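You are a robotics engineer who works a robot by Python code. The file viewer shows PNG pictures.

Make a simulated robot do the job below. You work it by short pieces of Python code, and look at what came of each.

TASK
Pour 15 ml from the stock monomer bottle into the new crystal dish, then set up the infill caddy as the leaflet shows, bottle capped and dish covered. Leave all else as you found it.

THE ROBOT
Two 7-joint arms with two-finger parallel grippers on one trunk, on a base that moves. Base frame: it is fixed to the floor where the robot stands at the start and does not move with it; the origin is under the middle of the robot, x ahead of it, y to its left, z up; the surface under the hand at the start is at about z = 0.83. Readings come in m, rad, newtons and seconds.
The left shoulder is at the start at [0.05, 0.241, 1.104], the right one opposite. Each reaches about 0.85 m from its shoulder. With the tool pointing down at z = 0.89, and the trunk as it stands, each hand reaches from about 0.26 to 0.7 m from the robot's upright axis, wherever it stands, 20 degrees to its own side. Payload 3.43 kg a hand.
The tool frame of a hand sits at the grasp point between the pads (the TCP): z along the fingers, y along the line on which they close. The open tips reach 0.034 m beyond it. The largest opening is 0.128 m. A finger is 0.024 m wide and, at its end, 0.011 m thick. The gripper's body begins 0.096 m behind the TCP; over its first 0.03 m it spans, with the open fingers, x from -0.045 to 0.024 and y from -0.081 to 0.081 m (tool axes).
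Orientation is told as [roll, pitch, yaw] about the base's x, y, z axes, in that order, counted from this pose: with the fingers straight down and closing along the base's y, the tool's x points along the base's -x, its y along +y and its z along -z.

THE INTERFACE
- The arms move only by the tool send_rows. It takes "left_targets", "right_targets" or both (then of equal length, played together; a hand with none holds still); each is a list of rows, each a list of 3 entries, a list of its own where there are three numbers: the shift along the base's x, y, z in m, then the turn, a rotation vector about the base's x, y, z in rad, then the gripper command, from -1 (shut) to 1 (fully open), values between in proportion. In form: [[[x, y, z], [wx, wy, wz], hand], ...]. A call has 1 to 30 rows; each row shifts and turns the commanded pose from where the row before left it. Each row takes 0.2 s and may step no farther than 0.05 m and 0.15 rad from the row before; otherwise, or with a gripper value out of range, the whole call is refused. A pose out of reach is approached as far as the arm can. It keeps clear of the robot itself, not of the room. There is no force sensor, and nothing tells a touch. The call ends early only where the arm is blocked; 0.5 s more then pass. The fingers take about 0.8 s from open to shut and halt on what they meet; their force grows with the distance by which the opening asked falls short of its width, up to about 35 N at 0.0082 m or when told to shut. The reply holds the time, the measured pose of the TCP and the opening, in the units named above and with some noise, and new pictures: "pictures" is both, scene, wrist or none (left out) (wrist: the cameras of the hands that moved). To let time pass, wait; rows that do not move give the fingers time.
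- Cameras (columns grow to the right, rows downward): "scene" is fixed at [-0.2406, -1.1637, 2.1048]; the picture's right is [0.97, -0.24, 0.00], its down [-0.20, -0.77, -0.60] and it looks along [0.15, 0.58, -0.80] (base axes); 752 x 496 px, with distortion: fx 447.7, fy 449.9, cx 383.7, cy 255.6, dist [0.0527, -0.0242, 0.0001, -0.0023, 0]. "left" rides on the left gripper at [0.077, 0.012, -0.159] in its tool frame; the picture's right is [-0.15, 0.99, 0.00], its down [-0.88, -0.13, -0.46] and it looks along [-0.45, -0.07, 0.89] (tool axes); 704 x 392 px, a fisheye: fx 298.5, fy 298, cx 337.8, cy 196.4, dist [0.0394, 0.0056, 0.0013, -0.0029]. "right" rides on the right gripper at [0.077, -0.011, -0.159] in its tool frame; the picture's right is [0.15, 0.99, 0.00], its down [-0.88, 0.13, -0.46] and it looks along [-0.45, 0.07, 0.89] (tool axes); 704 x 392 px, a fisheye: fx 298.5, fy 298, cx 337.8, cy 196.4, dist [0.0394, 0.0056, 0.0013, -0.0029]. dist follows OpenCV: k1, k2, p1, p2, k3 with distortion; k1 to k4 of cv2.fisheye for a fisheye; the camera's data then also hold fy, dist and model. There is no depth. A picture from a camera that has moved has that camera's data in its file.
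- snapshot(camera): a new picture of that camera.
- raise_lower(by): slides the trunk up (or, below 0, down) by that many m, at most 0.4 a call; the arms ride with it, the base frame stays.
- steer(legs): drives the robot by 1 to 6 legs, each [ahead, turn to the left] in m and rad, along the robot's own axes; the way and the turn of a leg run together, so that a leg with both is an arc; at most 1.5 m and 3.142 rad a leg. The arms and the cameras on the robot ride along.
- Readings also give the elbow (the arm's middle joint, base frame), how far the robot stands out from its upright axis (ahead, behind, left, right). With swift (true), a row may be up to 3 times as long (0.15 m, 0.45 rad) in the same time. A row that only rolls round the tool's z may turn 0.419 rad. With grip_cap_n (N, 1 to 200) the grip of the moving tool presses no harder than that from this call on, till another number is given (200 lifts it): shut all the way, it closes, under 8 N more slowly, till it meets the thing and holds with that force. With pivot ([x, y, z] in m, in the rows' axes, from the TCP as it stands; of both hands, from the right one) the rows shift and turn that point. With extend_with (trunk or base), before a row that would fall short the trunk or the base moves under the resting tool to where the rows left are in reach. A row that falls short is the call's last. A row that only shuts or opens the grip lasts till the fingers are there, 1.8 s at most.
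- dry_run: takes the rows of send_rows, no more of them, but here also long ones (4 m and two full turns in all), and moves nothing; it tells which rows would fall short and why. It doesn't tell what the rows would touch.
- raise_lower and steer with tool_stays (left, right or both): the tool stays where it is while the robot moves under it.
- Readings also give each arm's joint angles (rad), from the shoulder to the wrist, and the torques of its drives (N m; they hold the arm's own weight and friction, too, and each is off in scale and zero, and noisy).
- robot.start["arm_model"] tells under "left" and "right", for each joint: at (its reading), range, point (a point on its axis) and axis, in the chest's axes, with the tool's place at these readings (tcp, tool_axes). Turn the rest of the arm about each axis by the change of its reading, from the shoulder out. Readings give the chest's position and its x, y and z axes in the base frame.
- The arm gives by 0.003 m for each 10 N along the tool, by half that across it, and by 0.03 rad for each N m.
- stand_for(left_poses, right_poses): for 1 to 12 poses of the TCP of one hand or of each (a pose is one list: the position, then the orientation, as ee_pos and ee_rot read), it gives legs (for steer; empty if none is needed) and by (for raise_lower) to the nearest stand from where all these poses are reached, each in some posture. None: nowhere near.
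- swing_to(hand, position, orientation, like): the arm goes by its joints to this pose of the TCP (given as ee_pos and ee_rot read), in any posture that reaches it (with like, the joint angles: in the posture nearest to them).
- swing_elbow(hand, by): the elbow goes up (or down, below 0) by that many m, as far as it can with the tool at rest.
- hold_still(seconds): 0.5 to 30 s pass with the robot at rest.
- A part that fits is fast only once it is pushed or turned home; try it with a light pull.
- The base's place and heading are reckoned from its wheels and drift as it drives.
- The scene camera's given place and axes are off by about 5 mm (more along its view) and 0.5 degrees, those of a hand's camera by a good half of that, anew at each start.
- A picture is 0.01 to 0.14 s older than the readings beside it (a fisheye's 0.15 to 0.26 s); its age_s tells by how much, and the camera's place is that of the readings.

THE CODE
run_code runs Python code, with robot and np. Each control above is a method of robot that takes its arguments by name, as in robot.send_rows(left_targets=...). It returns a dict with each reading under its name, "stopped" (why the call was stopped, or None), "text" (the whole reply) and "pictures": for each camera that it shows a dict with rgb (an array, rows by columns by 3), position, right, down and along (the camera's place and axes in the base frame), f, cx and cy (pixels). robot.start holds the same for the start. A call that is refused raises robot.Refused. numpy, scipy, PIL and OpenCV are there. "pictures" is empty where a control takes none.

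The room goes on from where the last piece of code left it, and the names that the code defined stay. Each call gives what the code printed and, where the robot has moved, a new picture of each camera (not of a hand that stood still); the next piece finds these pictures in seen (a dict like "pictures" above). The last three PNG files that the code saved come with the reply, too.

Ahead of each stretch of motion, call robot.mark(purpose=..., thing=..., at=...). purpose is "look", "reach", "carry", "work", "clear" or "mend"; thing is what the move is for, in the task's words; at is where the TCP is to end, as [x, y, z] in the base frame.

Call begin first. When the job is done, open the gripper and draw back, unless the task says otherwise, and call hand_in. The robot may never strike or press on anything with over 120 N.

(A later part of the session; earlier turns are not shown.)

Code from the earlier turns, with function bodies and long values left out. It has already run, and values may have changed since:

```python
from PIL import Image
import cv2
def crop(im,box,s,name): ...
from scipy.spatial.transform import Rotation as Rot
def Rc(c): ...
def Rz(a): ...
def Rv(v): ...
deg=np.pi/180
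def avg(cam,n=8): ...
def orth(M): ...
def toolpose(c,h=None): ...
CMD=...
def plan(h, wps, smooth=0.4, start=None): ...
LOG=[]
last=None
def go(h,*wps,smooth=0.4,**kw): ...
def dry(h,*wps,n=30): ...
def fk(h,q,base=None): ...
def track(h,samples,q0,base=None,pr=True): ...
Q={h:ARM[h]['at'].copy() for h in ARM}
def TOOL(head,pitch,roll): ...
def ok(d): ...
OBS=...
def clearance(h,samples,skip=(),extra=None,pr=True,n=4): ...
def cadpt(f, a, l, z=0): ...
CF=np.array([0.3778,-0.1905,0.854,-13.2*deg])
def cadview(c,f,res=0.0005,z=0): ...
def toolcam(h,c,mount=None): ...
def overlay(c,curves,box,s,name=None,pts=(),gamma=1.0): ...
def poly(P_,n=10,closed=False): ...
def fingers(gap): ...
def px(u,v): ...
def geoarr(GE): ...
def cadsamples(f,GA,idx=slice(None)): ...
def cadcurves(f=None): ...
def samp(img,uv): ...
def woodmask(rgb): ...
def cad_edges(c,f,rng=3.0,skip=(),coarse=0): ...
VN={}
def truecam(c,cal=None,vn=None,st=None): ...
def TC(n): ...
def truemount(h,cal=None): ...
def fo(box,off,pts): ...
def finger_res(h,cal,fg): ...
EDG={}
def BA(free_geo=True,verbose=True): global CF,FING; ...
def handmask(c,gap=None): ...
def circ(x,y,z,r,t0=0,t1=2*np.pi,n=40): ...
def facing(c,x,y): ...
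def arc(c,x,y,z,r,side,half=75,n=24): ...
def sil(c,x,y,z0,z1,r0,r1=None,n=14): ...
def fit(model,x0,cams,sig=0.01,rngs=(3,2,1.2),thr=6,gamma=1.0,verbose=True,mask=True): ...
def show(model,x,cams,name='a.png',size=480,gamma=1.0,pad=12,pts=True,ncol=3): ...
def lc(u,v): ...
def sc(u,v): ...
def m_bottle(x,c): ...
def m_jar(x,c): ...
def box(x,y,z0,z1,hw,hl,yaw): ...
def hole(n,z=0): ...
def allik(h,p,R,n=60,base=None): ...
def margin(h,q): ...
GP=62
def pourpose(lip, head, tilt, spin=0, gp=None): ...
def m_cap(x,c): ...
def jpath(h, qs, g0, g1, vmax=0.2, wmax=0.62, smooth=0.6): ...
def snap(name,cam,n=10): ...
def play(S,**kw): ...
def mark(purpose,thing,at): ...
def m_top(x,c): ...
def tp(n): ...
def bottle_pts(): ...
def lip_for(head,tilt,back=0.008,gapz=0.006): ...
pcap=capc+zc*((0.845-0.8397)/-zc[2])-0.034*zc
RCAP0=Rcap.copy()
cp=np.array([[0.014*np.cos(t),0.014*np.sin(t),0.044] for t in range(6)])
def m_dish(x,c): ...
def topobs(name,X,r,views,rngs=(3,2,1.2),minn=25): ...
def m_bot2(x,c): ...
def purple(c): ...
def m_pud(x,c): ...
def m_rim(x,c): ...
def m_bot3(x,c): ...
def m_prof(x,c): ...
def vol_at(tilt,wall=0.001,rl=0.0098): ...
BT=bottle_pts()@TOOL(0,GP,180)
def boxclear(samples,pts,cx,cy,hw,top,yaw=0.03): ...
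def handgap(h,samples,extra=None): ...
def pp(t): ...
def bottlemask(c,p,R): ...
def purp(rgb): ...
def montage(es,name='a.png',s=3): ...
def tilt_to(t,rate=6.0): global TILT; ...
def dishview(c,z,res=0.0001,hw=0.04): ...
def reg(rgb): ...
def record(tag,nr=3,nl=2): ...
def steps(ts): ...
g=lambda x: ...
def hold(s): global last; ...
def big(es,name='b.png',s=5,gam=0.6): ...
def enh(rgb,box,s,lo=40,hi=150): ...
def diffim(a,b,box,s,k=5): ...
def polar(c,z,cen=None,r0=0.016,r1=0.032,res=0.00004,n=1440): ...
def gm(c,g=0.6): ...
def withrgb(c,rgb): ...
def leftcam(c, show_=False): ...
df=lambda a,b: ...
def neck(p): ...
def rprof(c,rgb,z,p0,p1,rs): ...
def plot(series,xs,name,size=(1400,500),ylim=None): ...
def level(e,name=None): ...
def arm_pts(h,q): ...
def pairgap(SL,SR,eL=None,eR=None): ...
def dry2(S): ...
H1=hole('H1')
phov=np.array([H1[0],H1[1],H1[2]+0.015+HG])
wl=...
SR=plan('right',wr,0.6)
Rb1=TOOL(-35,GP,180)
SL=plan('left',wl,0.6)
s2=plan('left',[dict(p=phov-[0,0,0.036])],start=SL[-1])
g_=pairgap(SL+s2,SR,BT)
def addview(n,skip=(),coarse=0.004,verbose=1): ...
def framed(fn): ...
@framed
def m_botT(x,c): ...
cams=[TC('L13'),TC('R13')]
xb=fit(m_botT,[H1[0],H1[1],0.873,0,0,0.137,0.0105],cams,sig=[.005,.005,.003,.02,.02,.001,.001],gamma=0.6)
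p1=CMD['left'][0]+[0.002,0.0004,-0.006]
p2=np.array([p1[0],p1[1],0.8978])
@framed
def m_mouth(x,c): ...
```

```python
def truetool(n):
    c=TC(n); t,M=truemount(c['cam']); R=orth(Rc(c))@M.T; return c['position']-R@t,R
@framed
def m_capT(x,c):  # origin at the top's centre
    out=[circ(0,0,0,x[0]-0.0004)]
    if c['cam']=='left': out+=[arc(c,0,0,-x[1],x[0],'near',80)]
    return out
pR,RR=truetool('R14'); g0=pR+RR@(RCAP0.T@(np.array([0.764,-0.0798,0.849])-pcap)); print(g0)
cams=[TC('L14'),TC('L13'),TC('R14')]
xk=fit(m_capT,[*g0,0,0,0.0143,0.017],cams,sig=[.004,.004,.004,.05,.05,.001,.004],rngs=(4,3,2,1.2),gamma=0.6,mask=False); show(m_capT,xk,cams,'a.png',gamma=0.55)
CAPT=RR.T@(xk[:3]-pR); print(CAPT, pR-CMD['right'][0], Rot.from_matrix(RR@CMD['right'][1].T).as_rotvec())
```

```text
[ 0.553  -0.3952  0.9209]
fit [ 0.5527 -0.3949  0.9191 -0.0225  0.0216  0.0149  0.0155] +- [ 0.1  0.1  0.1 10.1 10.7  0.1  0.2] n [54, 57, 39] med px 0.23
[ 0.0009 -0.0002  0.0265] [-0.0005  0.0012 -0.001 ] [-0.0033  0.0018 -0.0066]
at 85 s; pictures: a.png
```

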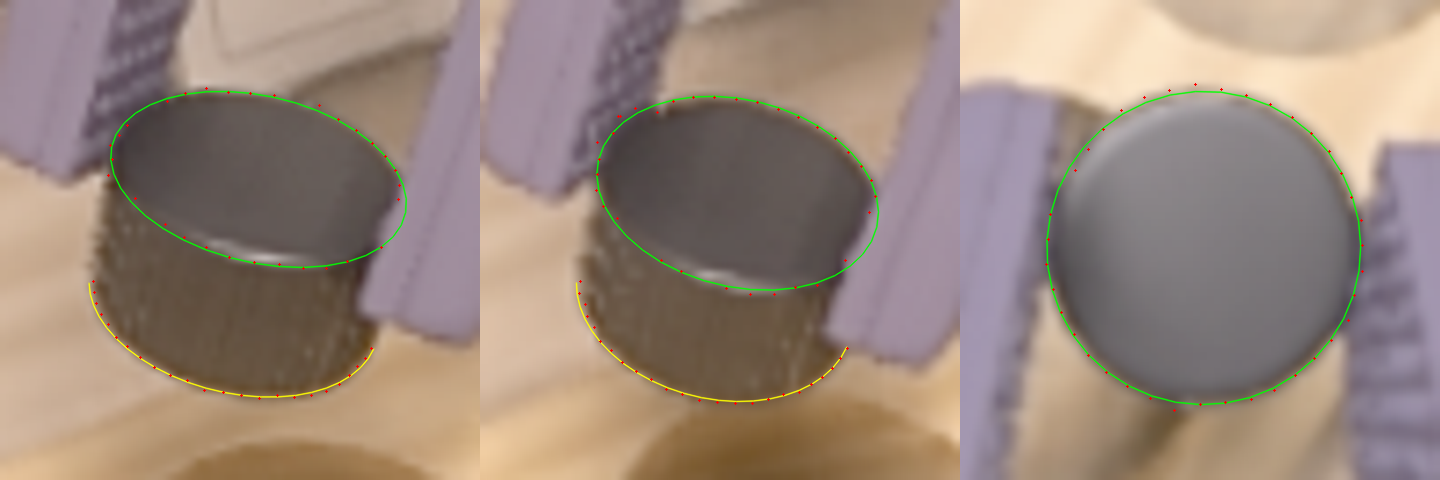

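```python
MOUTH=np.array([0.5682,-0.2739,0.9755])
def cappose(head,dz):
    R=TOOL(head,18,180); return dict(p=MOUTH+[0,0,dz]-R@CAPT,R=R)
q=Q['right'].copy()
for hd in (140,120,100,80,60,40,20,0,-20,-40):
    w=cappose(hd,0.0015); s=[[w['p'],w['R'],-1]]*3; print(hd,'gap %.3f'%handgap('right',s[:1]),end=' '); q,_,_=track('right',s,Q['right'] if hd>=100 else q)
crop(avg('scene'),(470,160,630,260),9,'a.png')
```

```text
140 gap 0.047 right err 0.0000 margin 0.05 minelbz 1.15 q [ 1.79  0.73 -1.56  1.17 -1.18  1.9  -1.92] elbow [ 0.36 -0.43  1.16]
120 gap 0.044 right err 0.0000 margin 0.15 minelbz 1.14 q [ 1.77  0.83 -1.5   1.28 -1.18  1.82 -1.55] elbow [ 0.34 -0.46  1.15]
100 gap 0.042 right err 0.0000 margin 0.14 minelbz 1.11 q [ 1.6   0.9  -1.23  1.41 -1.3   1.82 -1.15] elbow [ 0.33 -0.47  1.12]
80 gap 0.039 right err 0.0000 margin 0.31 minelbz 1.12 q [ 1.67  0.99 -1.32  1.55 -1.29  1.68 -0.78] elbow [ 0.3  -0.49  1.13]
60 gap 0.035 right err 0.0000 margin 0.42 minelbz 1.13 q [ 1.72  1.06 -1.39  1.68 -1.34  1.58 -0.38] elbow [ 0.29 -0.5   1.14]
40 gap 0.016 right err 0.0000 margin 0.47 minelbz 1.14 q [ 1.77  1.08 -1.44  1.8  -1.42  1.53  0.04] elbow [ 0.28 -0.51  1.14]
20 gap 0.011 right err 0.0000 margin 0.47 minelbz 1.15 q [ 1.83  1.07 -1.5   1.87 -1.51  1.53  0.47] elbow [ 0.28 -0.5   1.15]
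0 gap 0.009 right err 0.0000 margin 0.42 minelbz 1.16 q [ 1.88  1.02 -1.57  1.91 -1.57  1.57  0.89] elbow [ 0.29 -0.49  1.16]
-20 gap 0.017 right err 0.0000 margin 0.36 minelbz 1.17 q [ 1.94  0.93 -1.65  1.89 -1.59  1.63  1.29] elbow [ 0.31 -0.48  1.18]
-40 gap 0.020 right err 0.0000 margin 0.30 minelbz 1.19 q [ 2.    0.84 -1.74  1.83 -1.57  1.68  1.65] elbow [ 0.32 -0.46  1.2 ]
at 85 s; pictures: a.png
```

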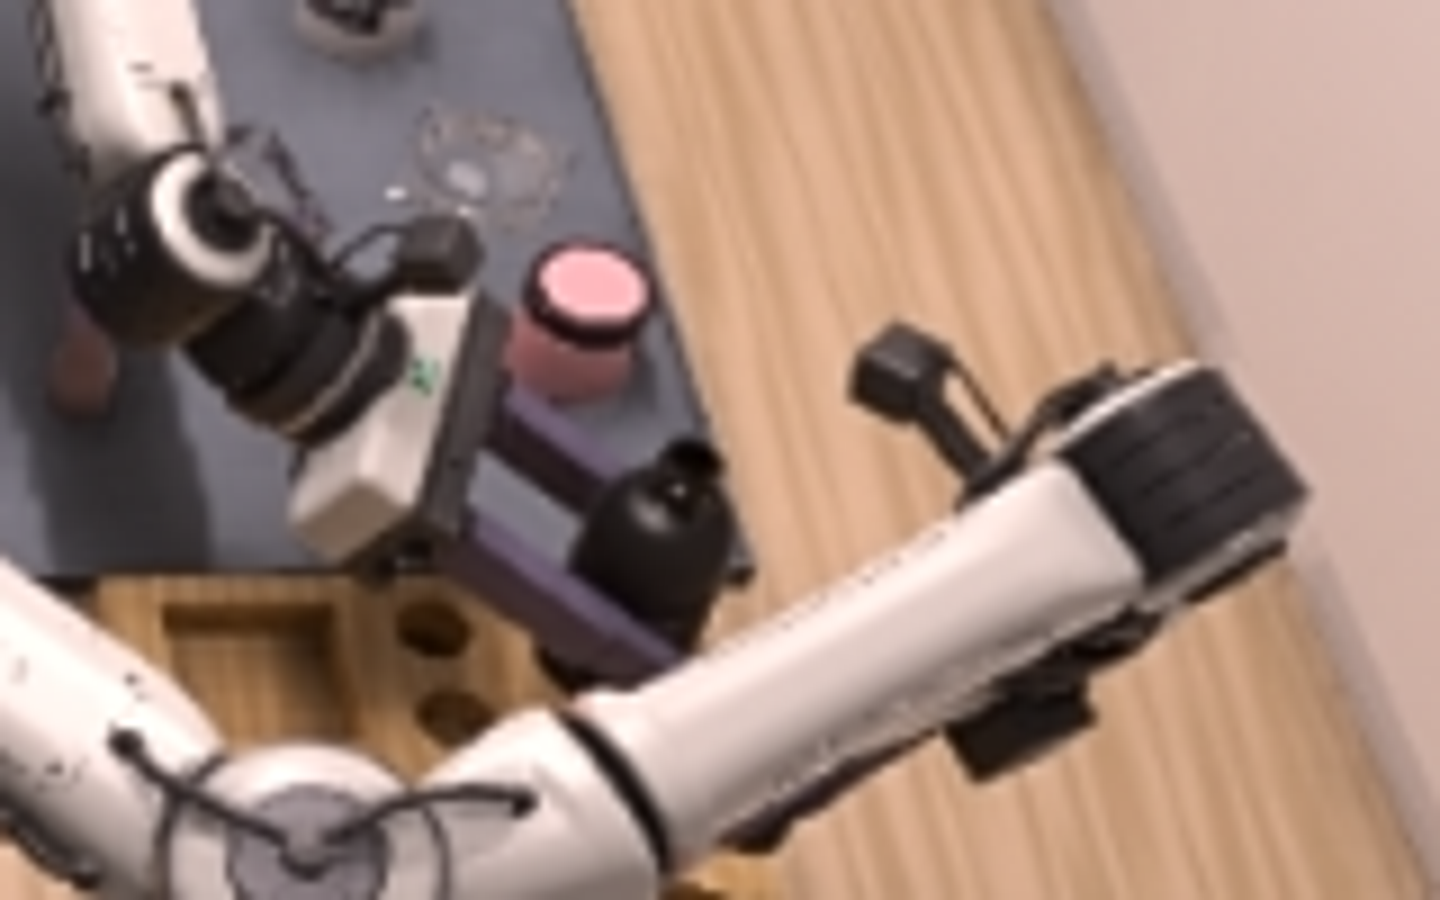

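```python
wh=cappose(125,0.023)
wr=[dict(p=[0.56,-0.37,1.03],R=TOOL(112,18,180)),dict(p=wh['p']+[0,-0.01,0.012],R=wh['R'],v=0.15),dict(wh,v=0.05)]
s=plan('right',wr,0.5); OBS['bottle']=(0.5685,-0.274,0.029,0.976); clearance('right',s,extra=cp); print(handgap('right',s))
if ok(dry('right',*wr)):
    mark('carry','bottle cap',cappose(125,0.0015)['p']); go('right',*wr,smooth=0.5)
    snap('L15','left');snap('R15','right'); crop(L15,(240,0,400,150),7,'a.png'); crop(R15,(240,100,440,280),6,'b.png')
```

```text
right clear: bottle 0.001@8, desk 0.075@0, ojar 0.159@8, leaflet 0.163@0
0.058567484777710434
9 every row is in reach
right t 87.2 pos [ 0.575  -0.2811  1.0247] err [1.4141 0.1025 1.2897] roterr [-0.0009  0.0028 -0.0061] gap 0.0284 q [ 1.82  0.78 -1.5   1.2  -1.16  1.9  -1.64] elb [ 0.35 -0.44  1.16]
at 87 s; pictures: scene, right, a.png, b.png
```

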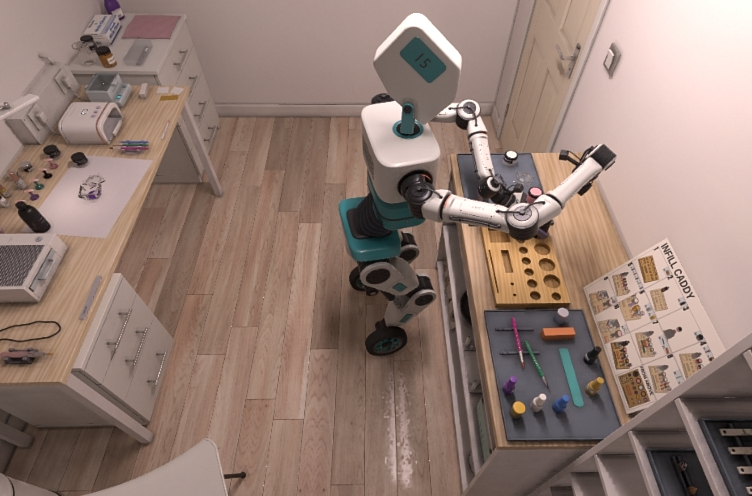

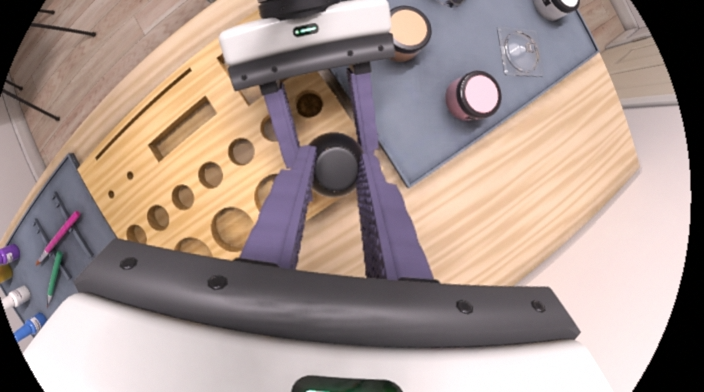

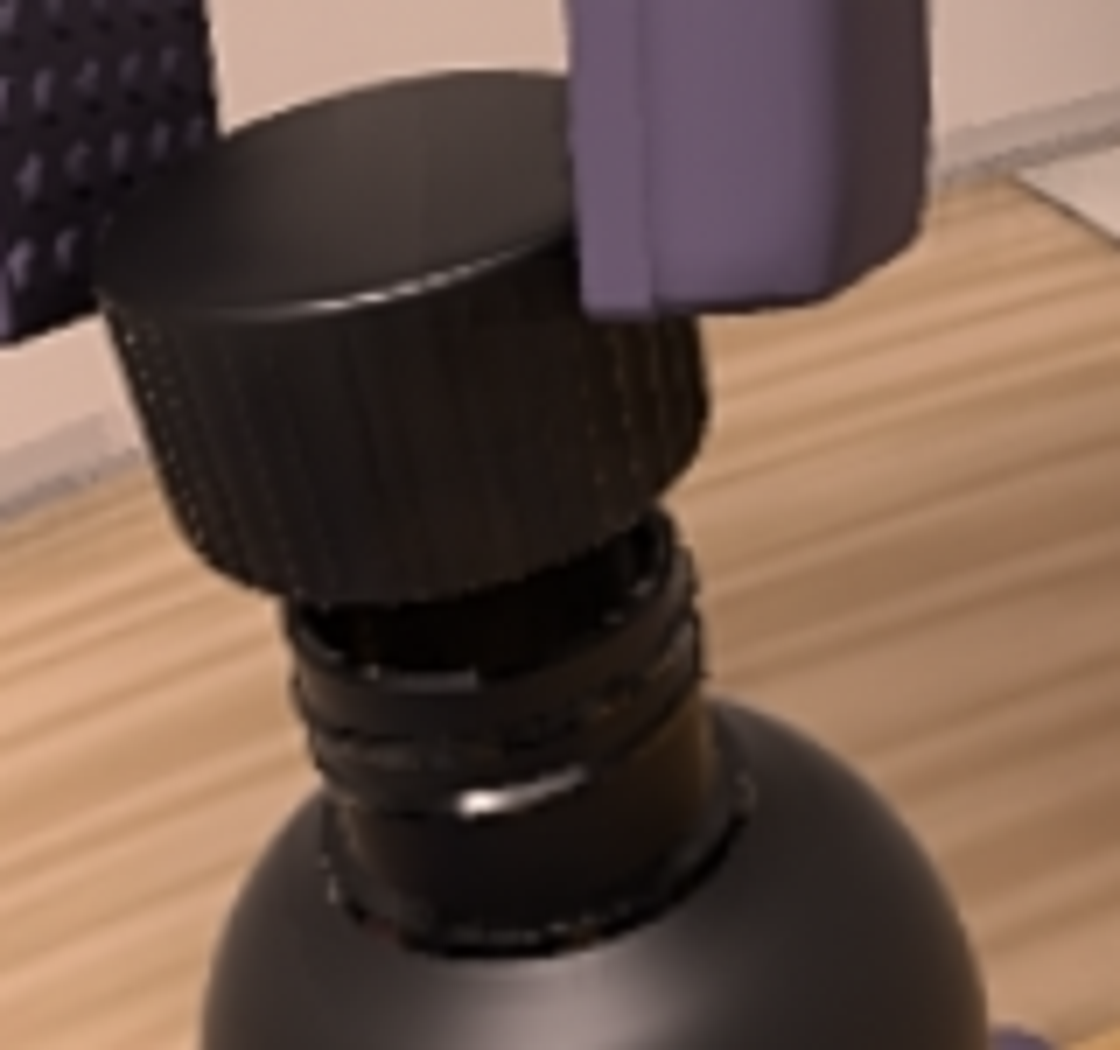

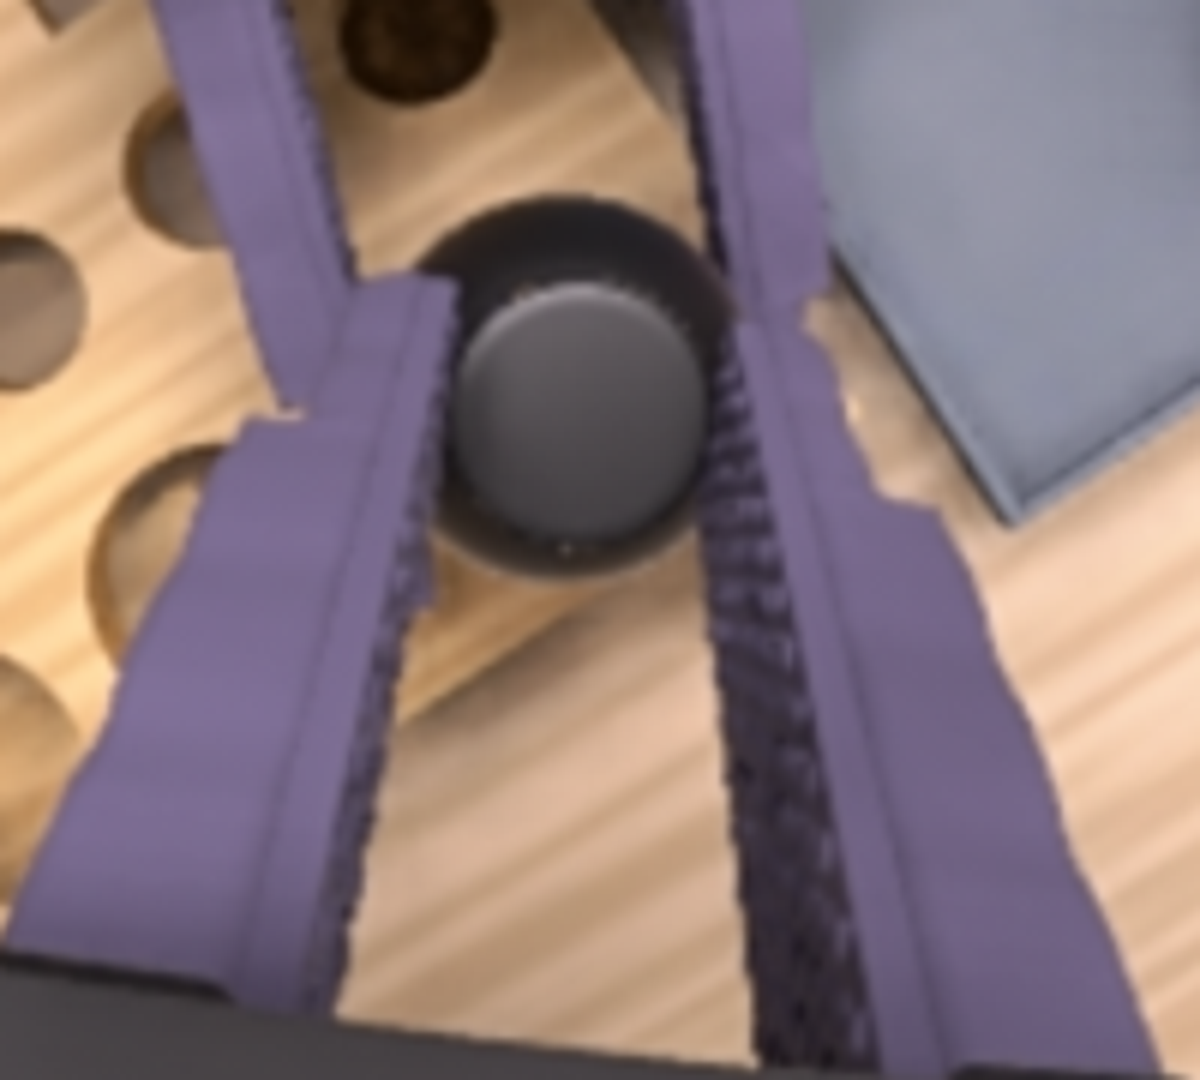

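```python
addview('L15',verbose=0); addview('R15',verbose=0)
cams=[TC('L15'),TC('R15')]
@framed
def m_capT(x,c):
    out=[circ(0,0,0,x[0]-0.0004,n=60)]
    if c['cam']=='left': out+=[arc(c,0,0,-x[1],x[0],'near',85,30)]+sil(c,0,0,-0.014,-0.007,x[0],n=8)
    return out
pR,RR=truetool('R15'); g0=pR+RR@CAPT
xk=fit(m_capT,[*g0,0,0,0.0148,0.0156],cams,sig=[.003,.003,.003,.05,.05,.0005,.002],rngs=(4,3,2,1.2),gamma=0.6,mask=False,thr=4); i1=show(m_capT,xk,cams,None,size=600,gamma=0.55)
@framed
def m_neck(x,c):
    if c['cam']=='left': return [arc(c,0,0,0,0.0109,'near',90)]+sil(c,0,0,-0.0155,-0.0105,x[0],n=8)+sil(c,0,0,-0.058,-0.048,0.0285,n=6)+sil(c,0,0,-0.112,-0.098,0.0285,n=8)
    return [circ(0,0,-0.046,0.0284,n=70)]
xn=fit(m_neck,[*MOUTH,0,0,0.011],cams,sig=[.003,.003,.001,.01,.01,.002],gamma=0.6,thr=4); i2=show(m_neck,xn,cams,None,size=600,gamma=0.55)
Image.fromarray(np.vstack([i1,i2])).save('a.png')
cb=xk[:3]+Rv([xk[3],xk[4],0])@[0,0,-xk[6]]; print('cap bottom - mouth mm',(cb-xn[:3])*1000,'tilt',xk[3:5]-xn[3:5])
```

```text
L15 141 vn [ 0.4 -0.6  0.2 -0.6  0.4  0.2]
R15 207 vn [ 0.4 -1.4  0.4 -1.7  0.2 -0.3]
fit [ 0.5679 -0.2731  0.9994 -0.0298  0.0021  0.0145  0.0165] +- [0.1 0.1 0.1 4.6 5.2 0.  0.1] n [88, 54] med px 0.30
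fit [ 0.5695 -0.2747  0.9741  0.0129  0.0166  0.0119] +- [0.3 0.2 0.3 3.2 5.9 0.1] n [45, 36] med px 0.17
cap bottom - mouth mm [-1.6698  1.1084  8.8309] tilt [-0.0427 -0.0145]
at 87 s; pictures: a.png
```

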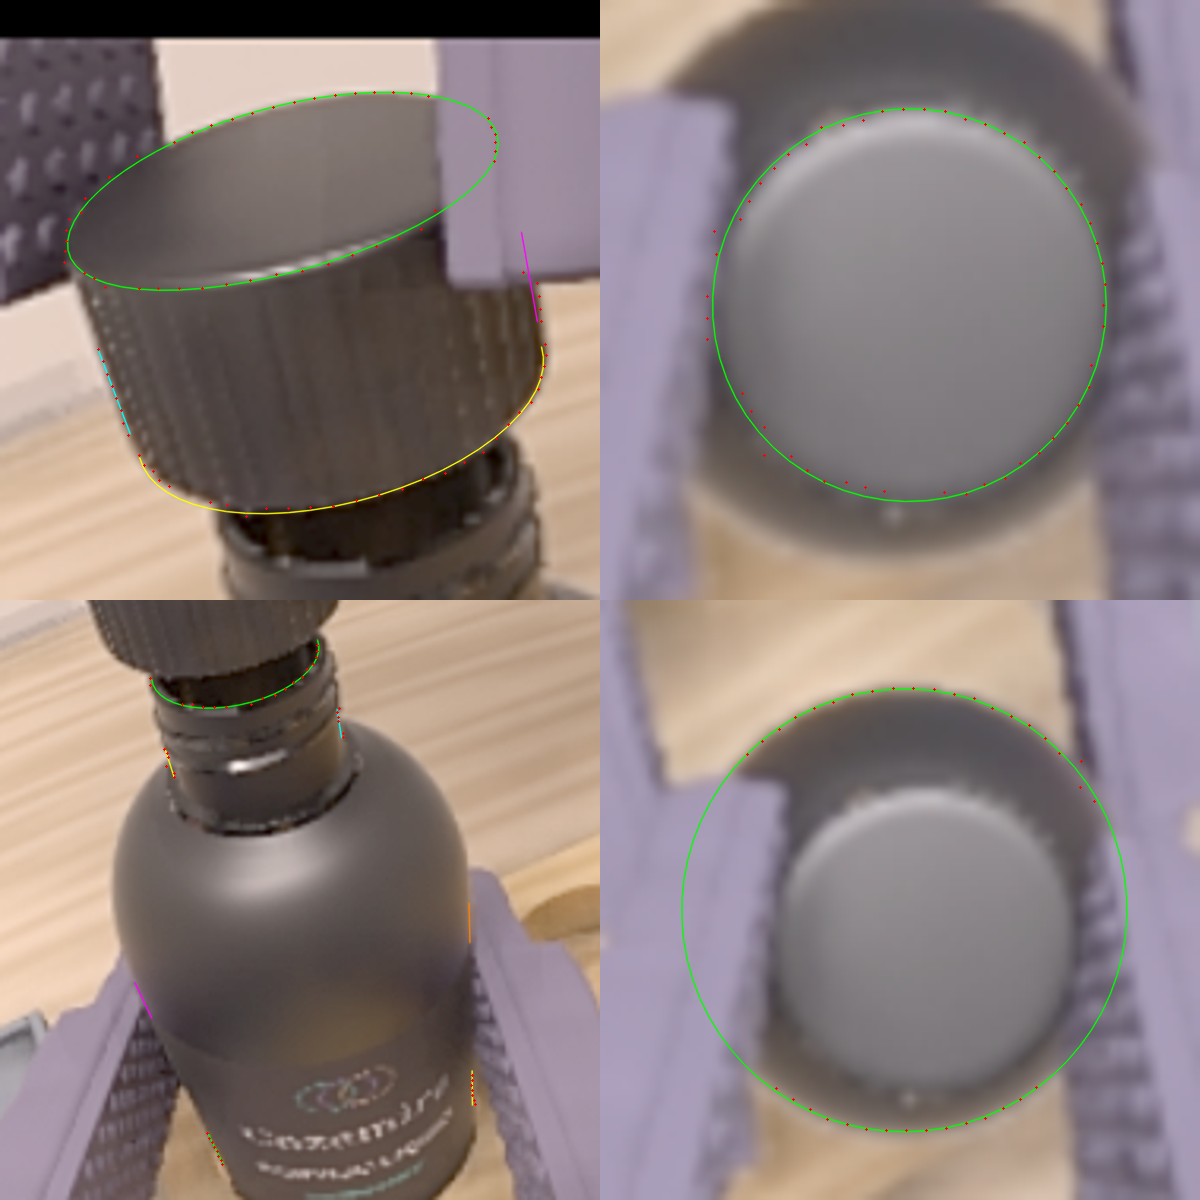

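```python
Rc1=Rv([0.033,-0.003,0])@CMD['right'][1]; top=CMD['right'][0]+CMD['right'][1]@CAPT+[0.0013,-0.0008,0]
def capw(dz,turn=0,**k):
    R=Rz(turn*deg)@Rc1; return dict(p=top+[0,0,dz]-R@CAPT,R=R,**k)
mark('work','bottle cap',capw(-0.0235)['p'])
tau0=np.array(last['right_joint torques'])
go('right',capw(-0.004,T=0.4),capw(-0.021,v=0.02),smooth=0.3); print(tau0,np.array(last['right_joint torques']))
snap('L16','left')
def capnow(n,z0):
    VN[n]=VN['L15']; c=TC(n); x=fit(m_capT,[0.569,-0.274,z0,0,0,0.0145,0.0165],[c],sig=[.0015,.0015,.01,.03,.03,.0001,.0002],rngs=(8,5,3,2,1.2),gamma=0.6,mask=False,thr=4); show(m_capT,x,[c],'a.png',size=800,gamma=0.55,pad=25); return x
capnow('L16',0.9785);
```

```text
right t 89.1 pos [ 0.5754 -0.2842  1.0065] err [ 0.5885 -1.3793  4.3281] roterr [-0.001   0.0024 -0.0015] gap 0.0284 q [ 1.78  0.81 -1.5   1.22 -1.16  1.85 -1.66] elb [ 0.34 -0.45  1.15]
[10.03 -1.92  4.31 -0.7   0.35 -0.07  0.01] [ 7.75 -1.57  2.47 -0.17 -0.04 -0.32 -0.07]
fit [ 0.5679 -0.2753  0.9816 -0.0134 -0.0102  0.0145  0.0162] +- [0.9 0.5 0.6 5.8 6.  0.1 0.2] n [87] med px 0.26
at 89 s; pictures: scene, right, a.png
```

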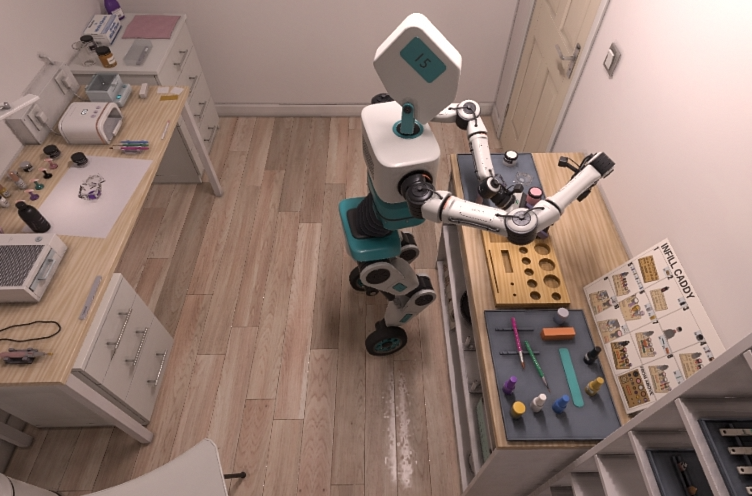

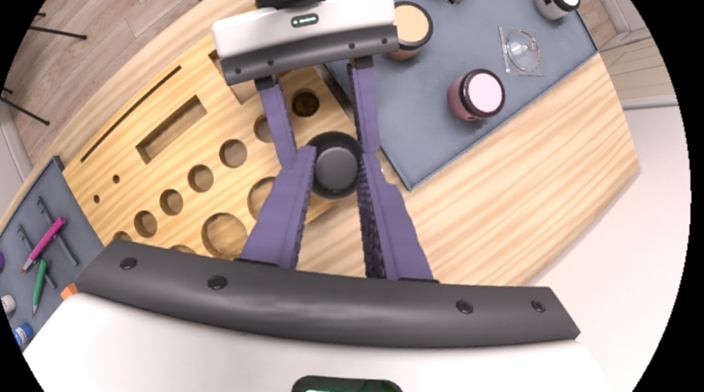

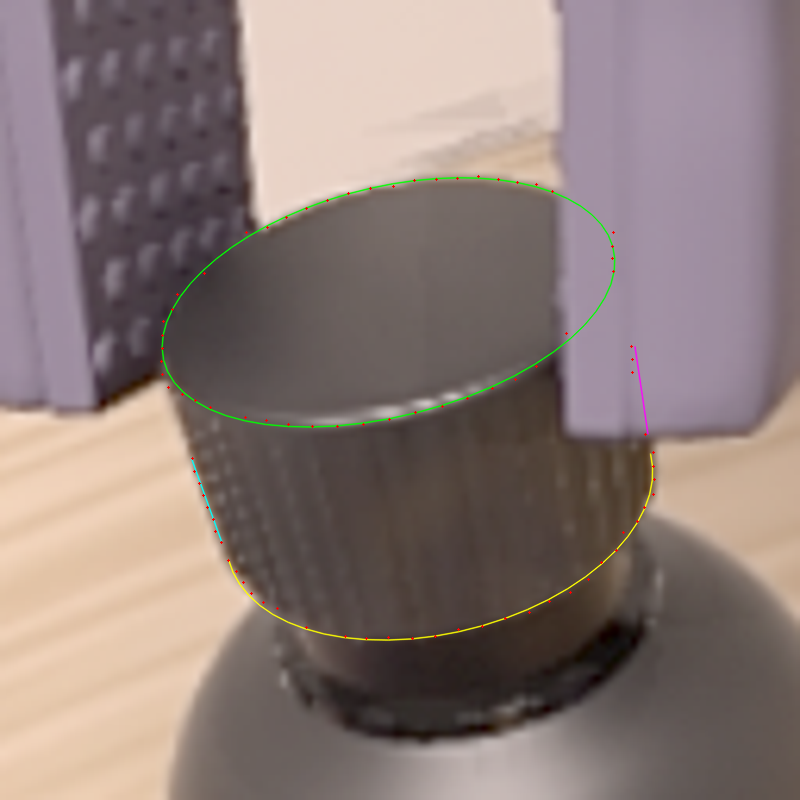

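```python
wps=[capw(-0.021-0.0001*k,-10*k,w=0.5) for k in range(1,9)]
s=plan('right',wps,0.4); print(handgap('right',s))
if ok(dry('right',*wps)):
    go('right',*wps); print(np.array(last['right_joint torques']),np.array(last['left_joint torques']),last['left_ee_pos'],last['left_ee_rot'])
    snap('L17','left'); capnow('L17',0.981); crop(L17,(200,0,500,290),3.5,'b.png')
```

```text
0.02080026631845828
16 every row is in reach
right t 92.6 pos [ 0.5628 -0.2805  1.0055] err [0.375  0.8409 4.1281] roterr [0.0028 0.0034 0.0005] gap 0.0284 q [ 1.86  1.1  -1.56  1.79 -1.37  1.47 -0.08] elb [ 0.27 -0.51  1.16]
[ 4.93 -2.98  2.39 -1.11  0.03 -0.02 -0.12] [16.34 -1.79  9.77 -1.97 -2.45 -0.04  0.14] [0.5705, -0.2743, 0.8966] [0.012, 1.083, 2.537]
fit [ 0.5628 -0.2708  0.9839 -0.19   -0.3318  0.0145  0.0165] +- [ 0.8  0.4  0.6 17.3 12.   0.1  0.2] n [38] med px 0.35
at 93 s; pictures: scene, right, a.png, b.png
```

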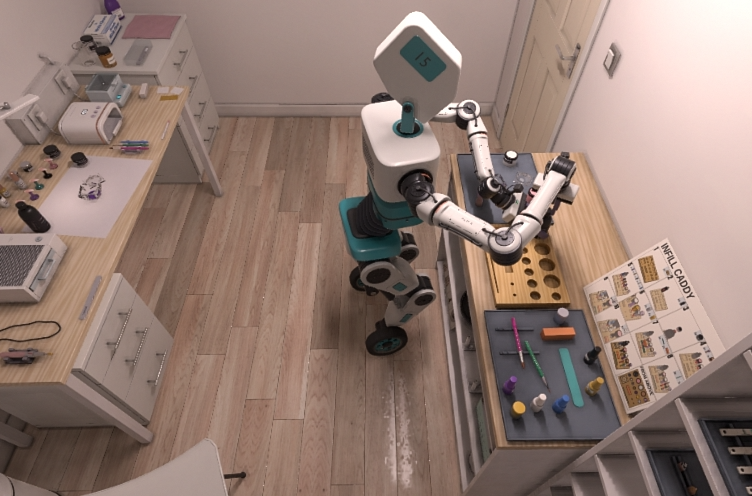

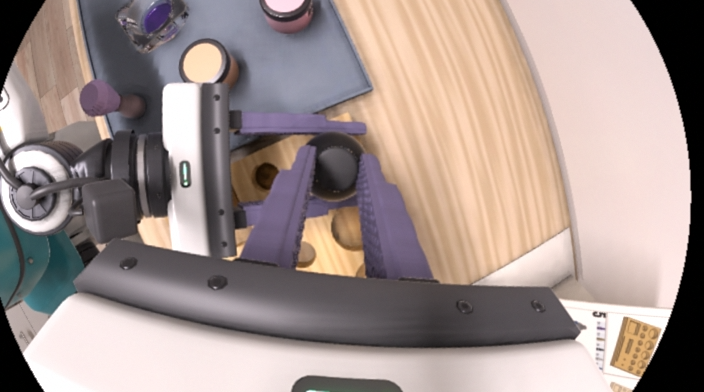

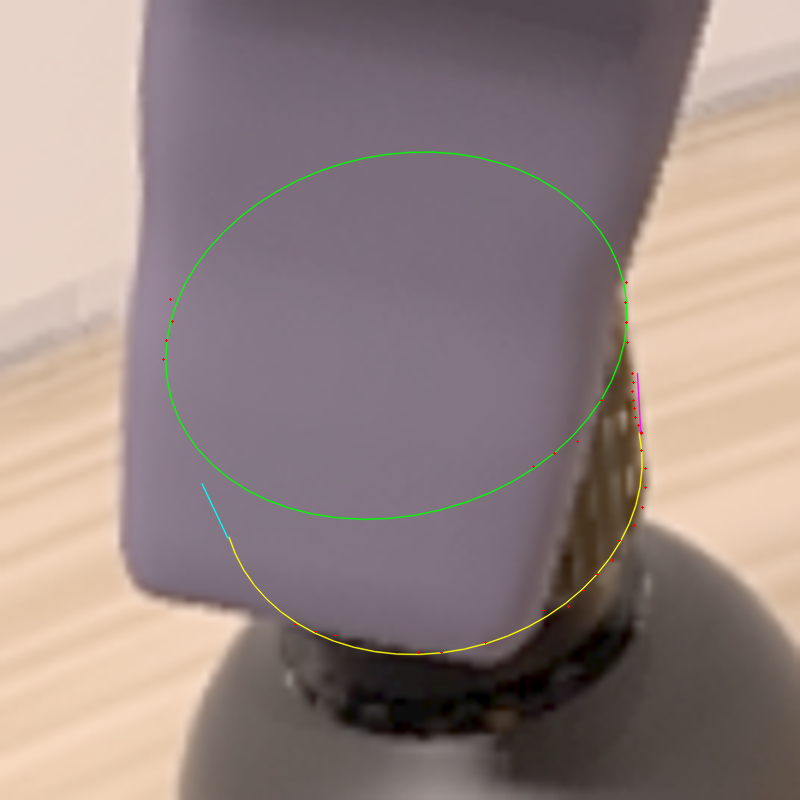

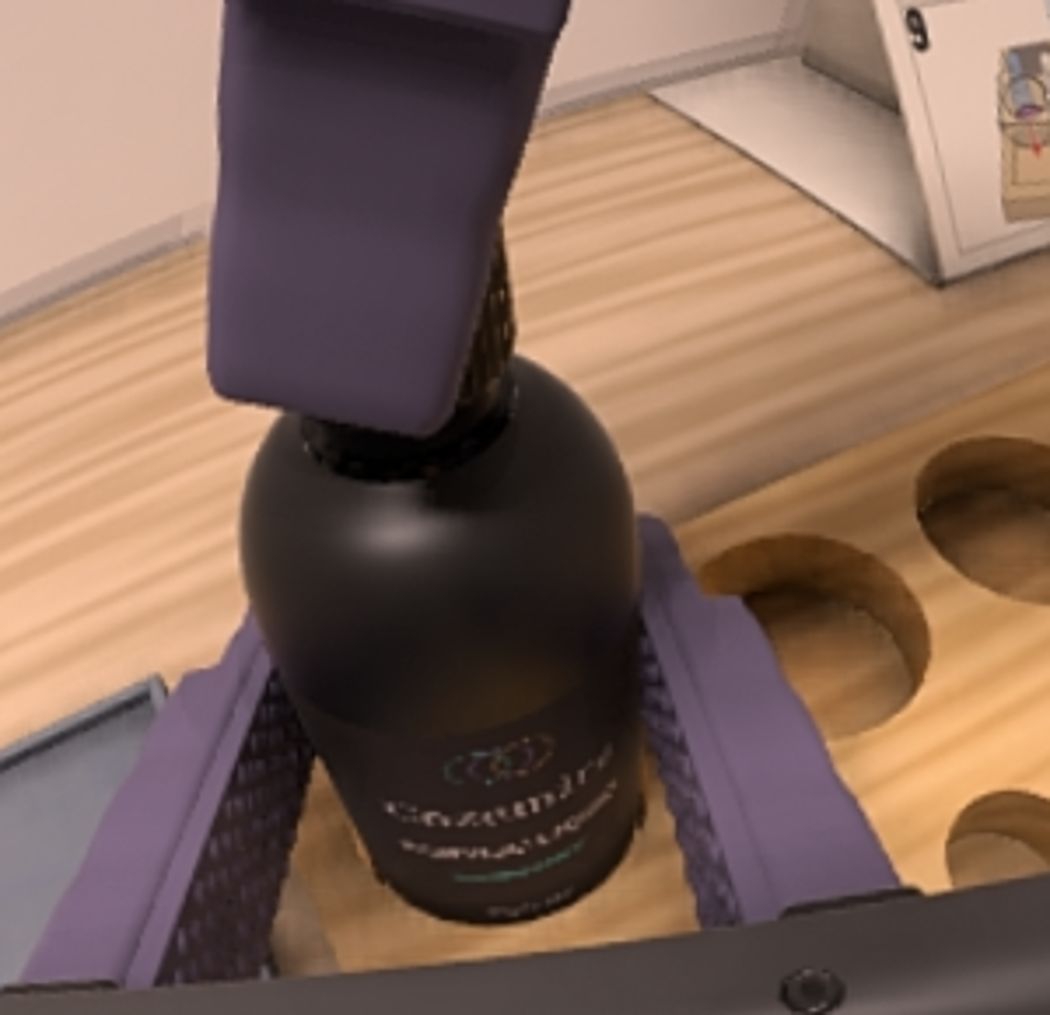

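```python
g=lambda x:(255*(x/255.)**0.5).astype(np.uint8)
ims=[]
for c in (L14,L16,L17):
    im=cv2.resize(g(c['rgb'][75:150,300:360]),None,fx=9,fy=9,interpolation=cv2.INTER_CUBIC).copy()
    for y in range(0,675,45): cv2.line(im,(0,y),(10,y),(0,255,0),1); cv2.line(im,(350,y),(354,y),(0,255,0),1); cv2.line(im,(440,y),(444,y),(0,255,0),1)
    ims.append(im)
Image.fromarray(np.hstack(ims)).save('a.png')
snap('R17','right'); crop(R17,(270,110,400,220),8,'b.png')
print([ (l['t'],l['left_ee_pos'],l['left_joint torques']) for l in LOG[-4:]])
```

```text
[(85.2, [0.5687, -0.2741, 0.8972], [13.14, 0.18, 6.27, -1.27, -0.85, -0.07, 0.06]), (87.2, [0.5691, -0.2741, 0.8976], [13.0, -0.11, 6.46, -1.48, -0.97, -0.11, 0.1]), (89.1, [0.57, -0.2741, 0.8967], [14.88, -0.8, 8.82, -2.01, -2.09, -0.01, 0.23]), (92.6, [0.5705, -0.2743, 0.8966], [16.34, -1.79, 9.77, -1.97, -2.45, -0.04, 0.14])]
at 93 s; pictures: a.png, b.png
```

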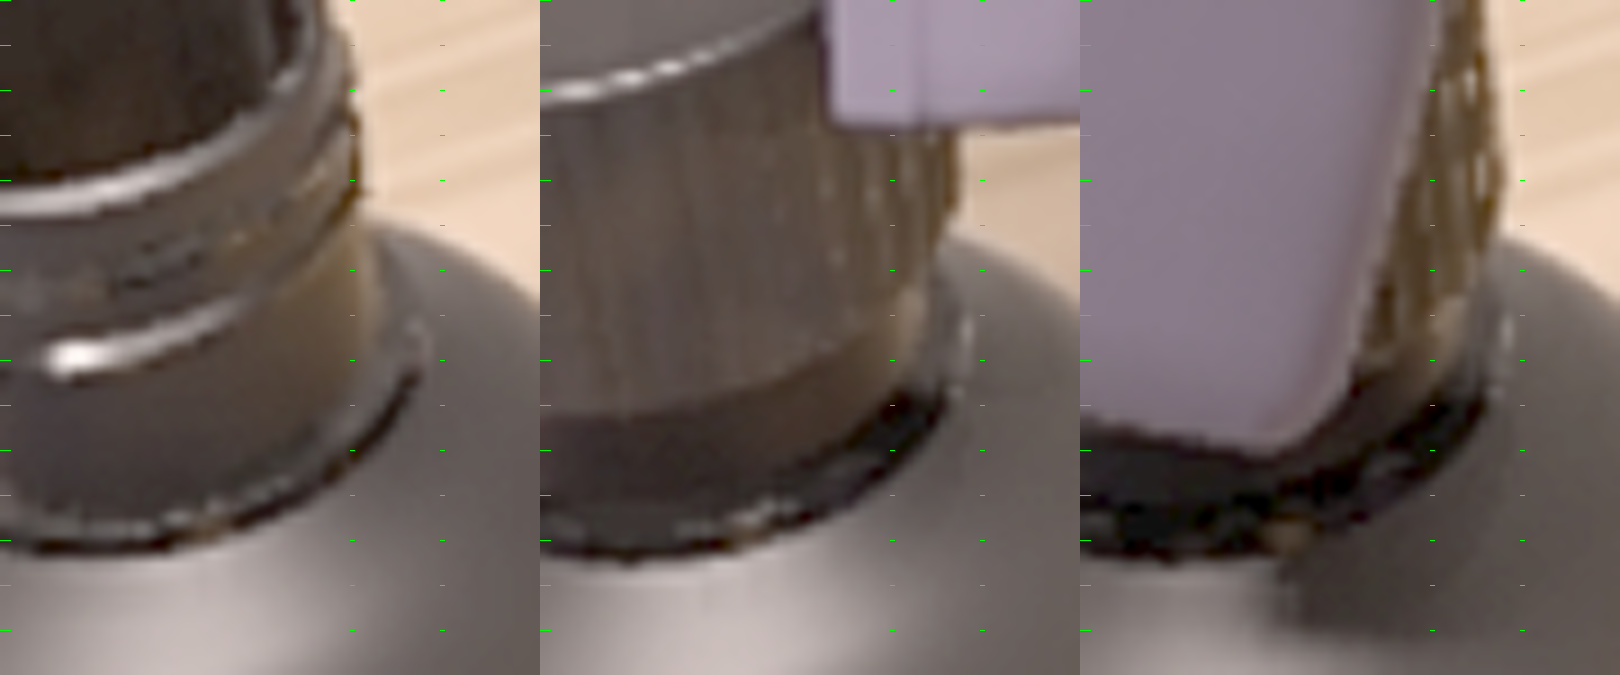

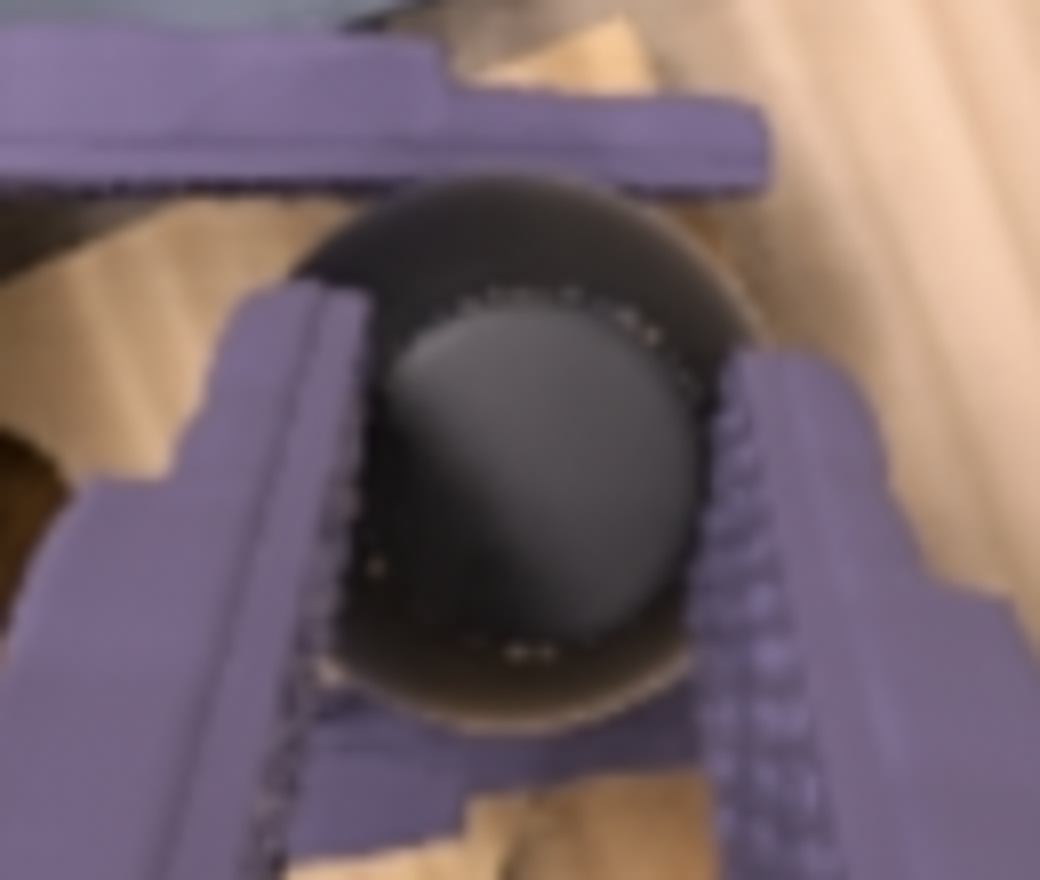

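```python
snap('L17','left',30)
ims=[]
for c in (L16,L17):
    im=cv2.resize((255*np.clip(c['rgb'][92:132,322:354]/110.,0,1)**0.7).astype(np.uint8),None,fx=24,fy=24,interpolation=cv2.INTER_LANCZOS4).copy()
    for y in range(0,960,48):
        for x in range(0,768,96): cv2.circle(im,(x,y),1,(0,255,0),-1)
    ims.append(im)
Image.fromarray(np.hstack(ims)).save('a.png')
for l in LOG[-3:]: print(fk('right',np.array(l['right_joint angles']))[0],fk('left',np.array(l['left_joint angles']))[0],l['right_ee_pos'],l['chest position'])
print(toolpose(R15)[0],toolpose(R17)[0])
```

```text
[ 0.5753 -0.2811  1.0273] [ 0.5696 -0.274   0.9008] [0.575, -0.2811, 1.0247] [0.0712, -0.0007, 1.1057]
[ 0.5755 -0.283   1.0095] [ 0.5704 -0.2732  0.8992] [0.5754, -0.2842, 1.0065] [0.0712, -0.0007, 1.1057]
[ 0.5637 -0.2816  1.0044] [ 0.5703 -0.2739  0.8958] [0.5628, -0.2805, 1.0055] [0.0719, -0.0004, 1.1068]
[ 0.5734 -0.279   1.0237] [ 0.5639 -0.2816  1.0049]
at 93 s; pictures: a.png
```

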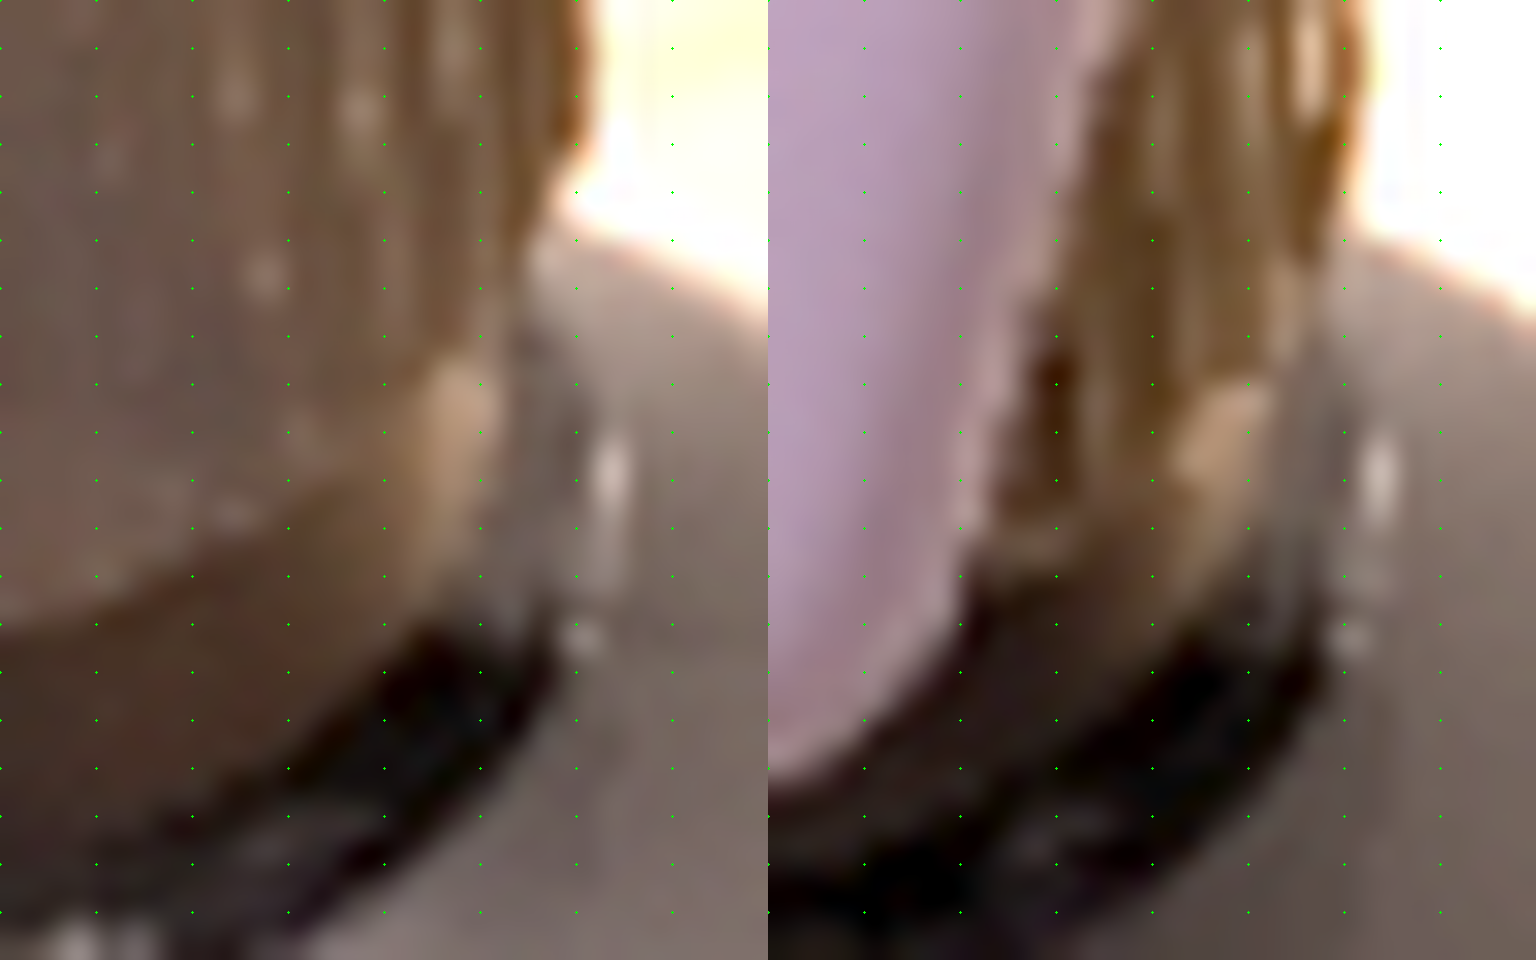

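```python
go('right',capw(-0.0268,-80,v=0.012),smooth=0.2); print(np.array(last['right_joint torques']),np.array(last['left_joint torques']),last['left_ee_pos'])
snap('L18','left',20)
ims=[cv2.resize((255*np.clip(c['rgb'][70:150,270:360]/130.,0,1)**0.7).astype(np.uint8),None,fx=9,fy=9,interpolation=cv2.INTER_CUBIC) for c in (L17,L18)]
Image.fromarray(np.hstack(ims)).save('a.png')
```

```text
right t 93.6 pos [ 0.5623 -0.2804  1.0055] err [-0.125   0.9409  9.1281] roterr [ 0.0071 -0.0022  0.0032] gap 0.0284 q [ 1.86  1.1  -1.56  1.79 -1.37  1.46 -0.08] elb [ 0.27 -0.51  1.15]
[ 1.88 -2.82  0.39  0.44  0.04  0.25 -0.12] [16.22 -1.55 10.49 -1.46 -2.57  0.25 -0.02] [0.5704, -0.2742, 0.8967]
at 94 s; pictures: scene, a.png
```

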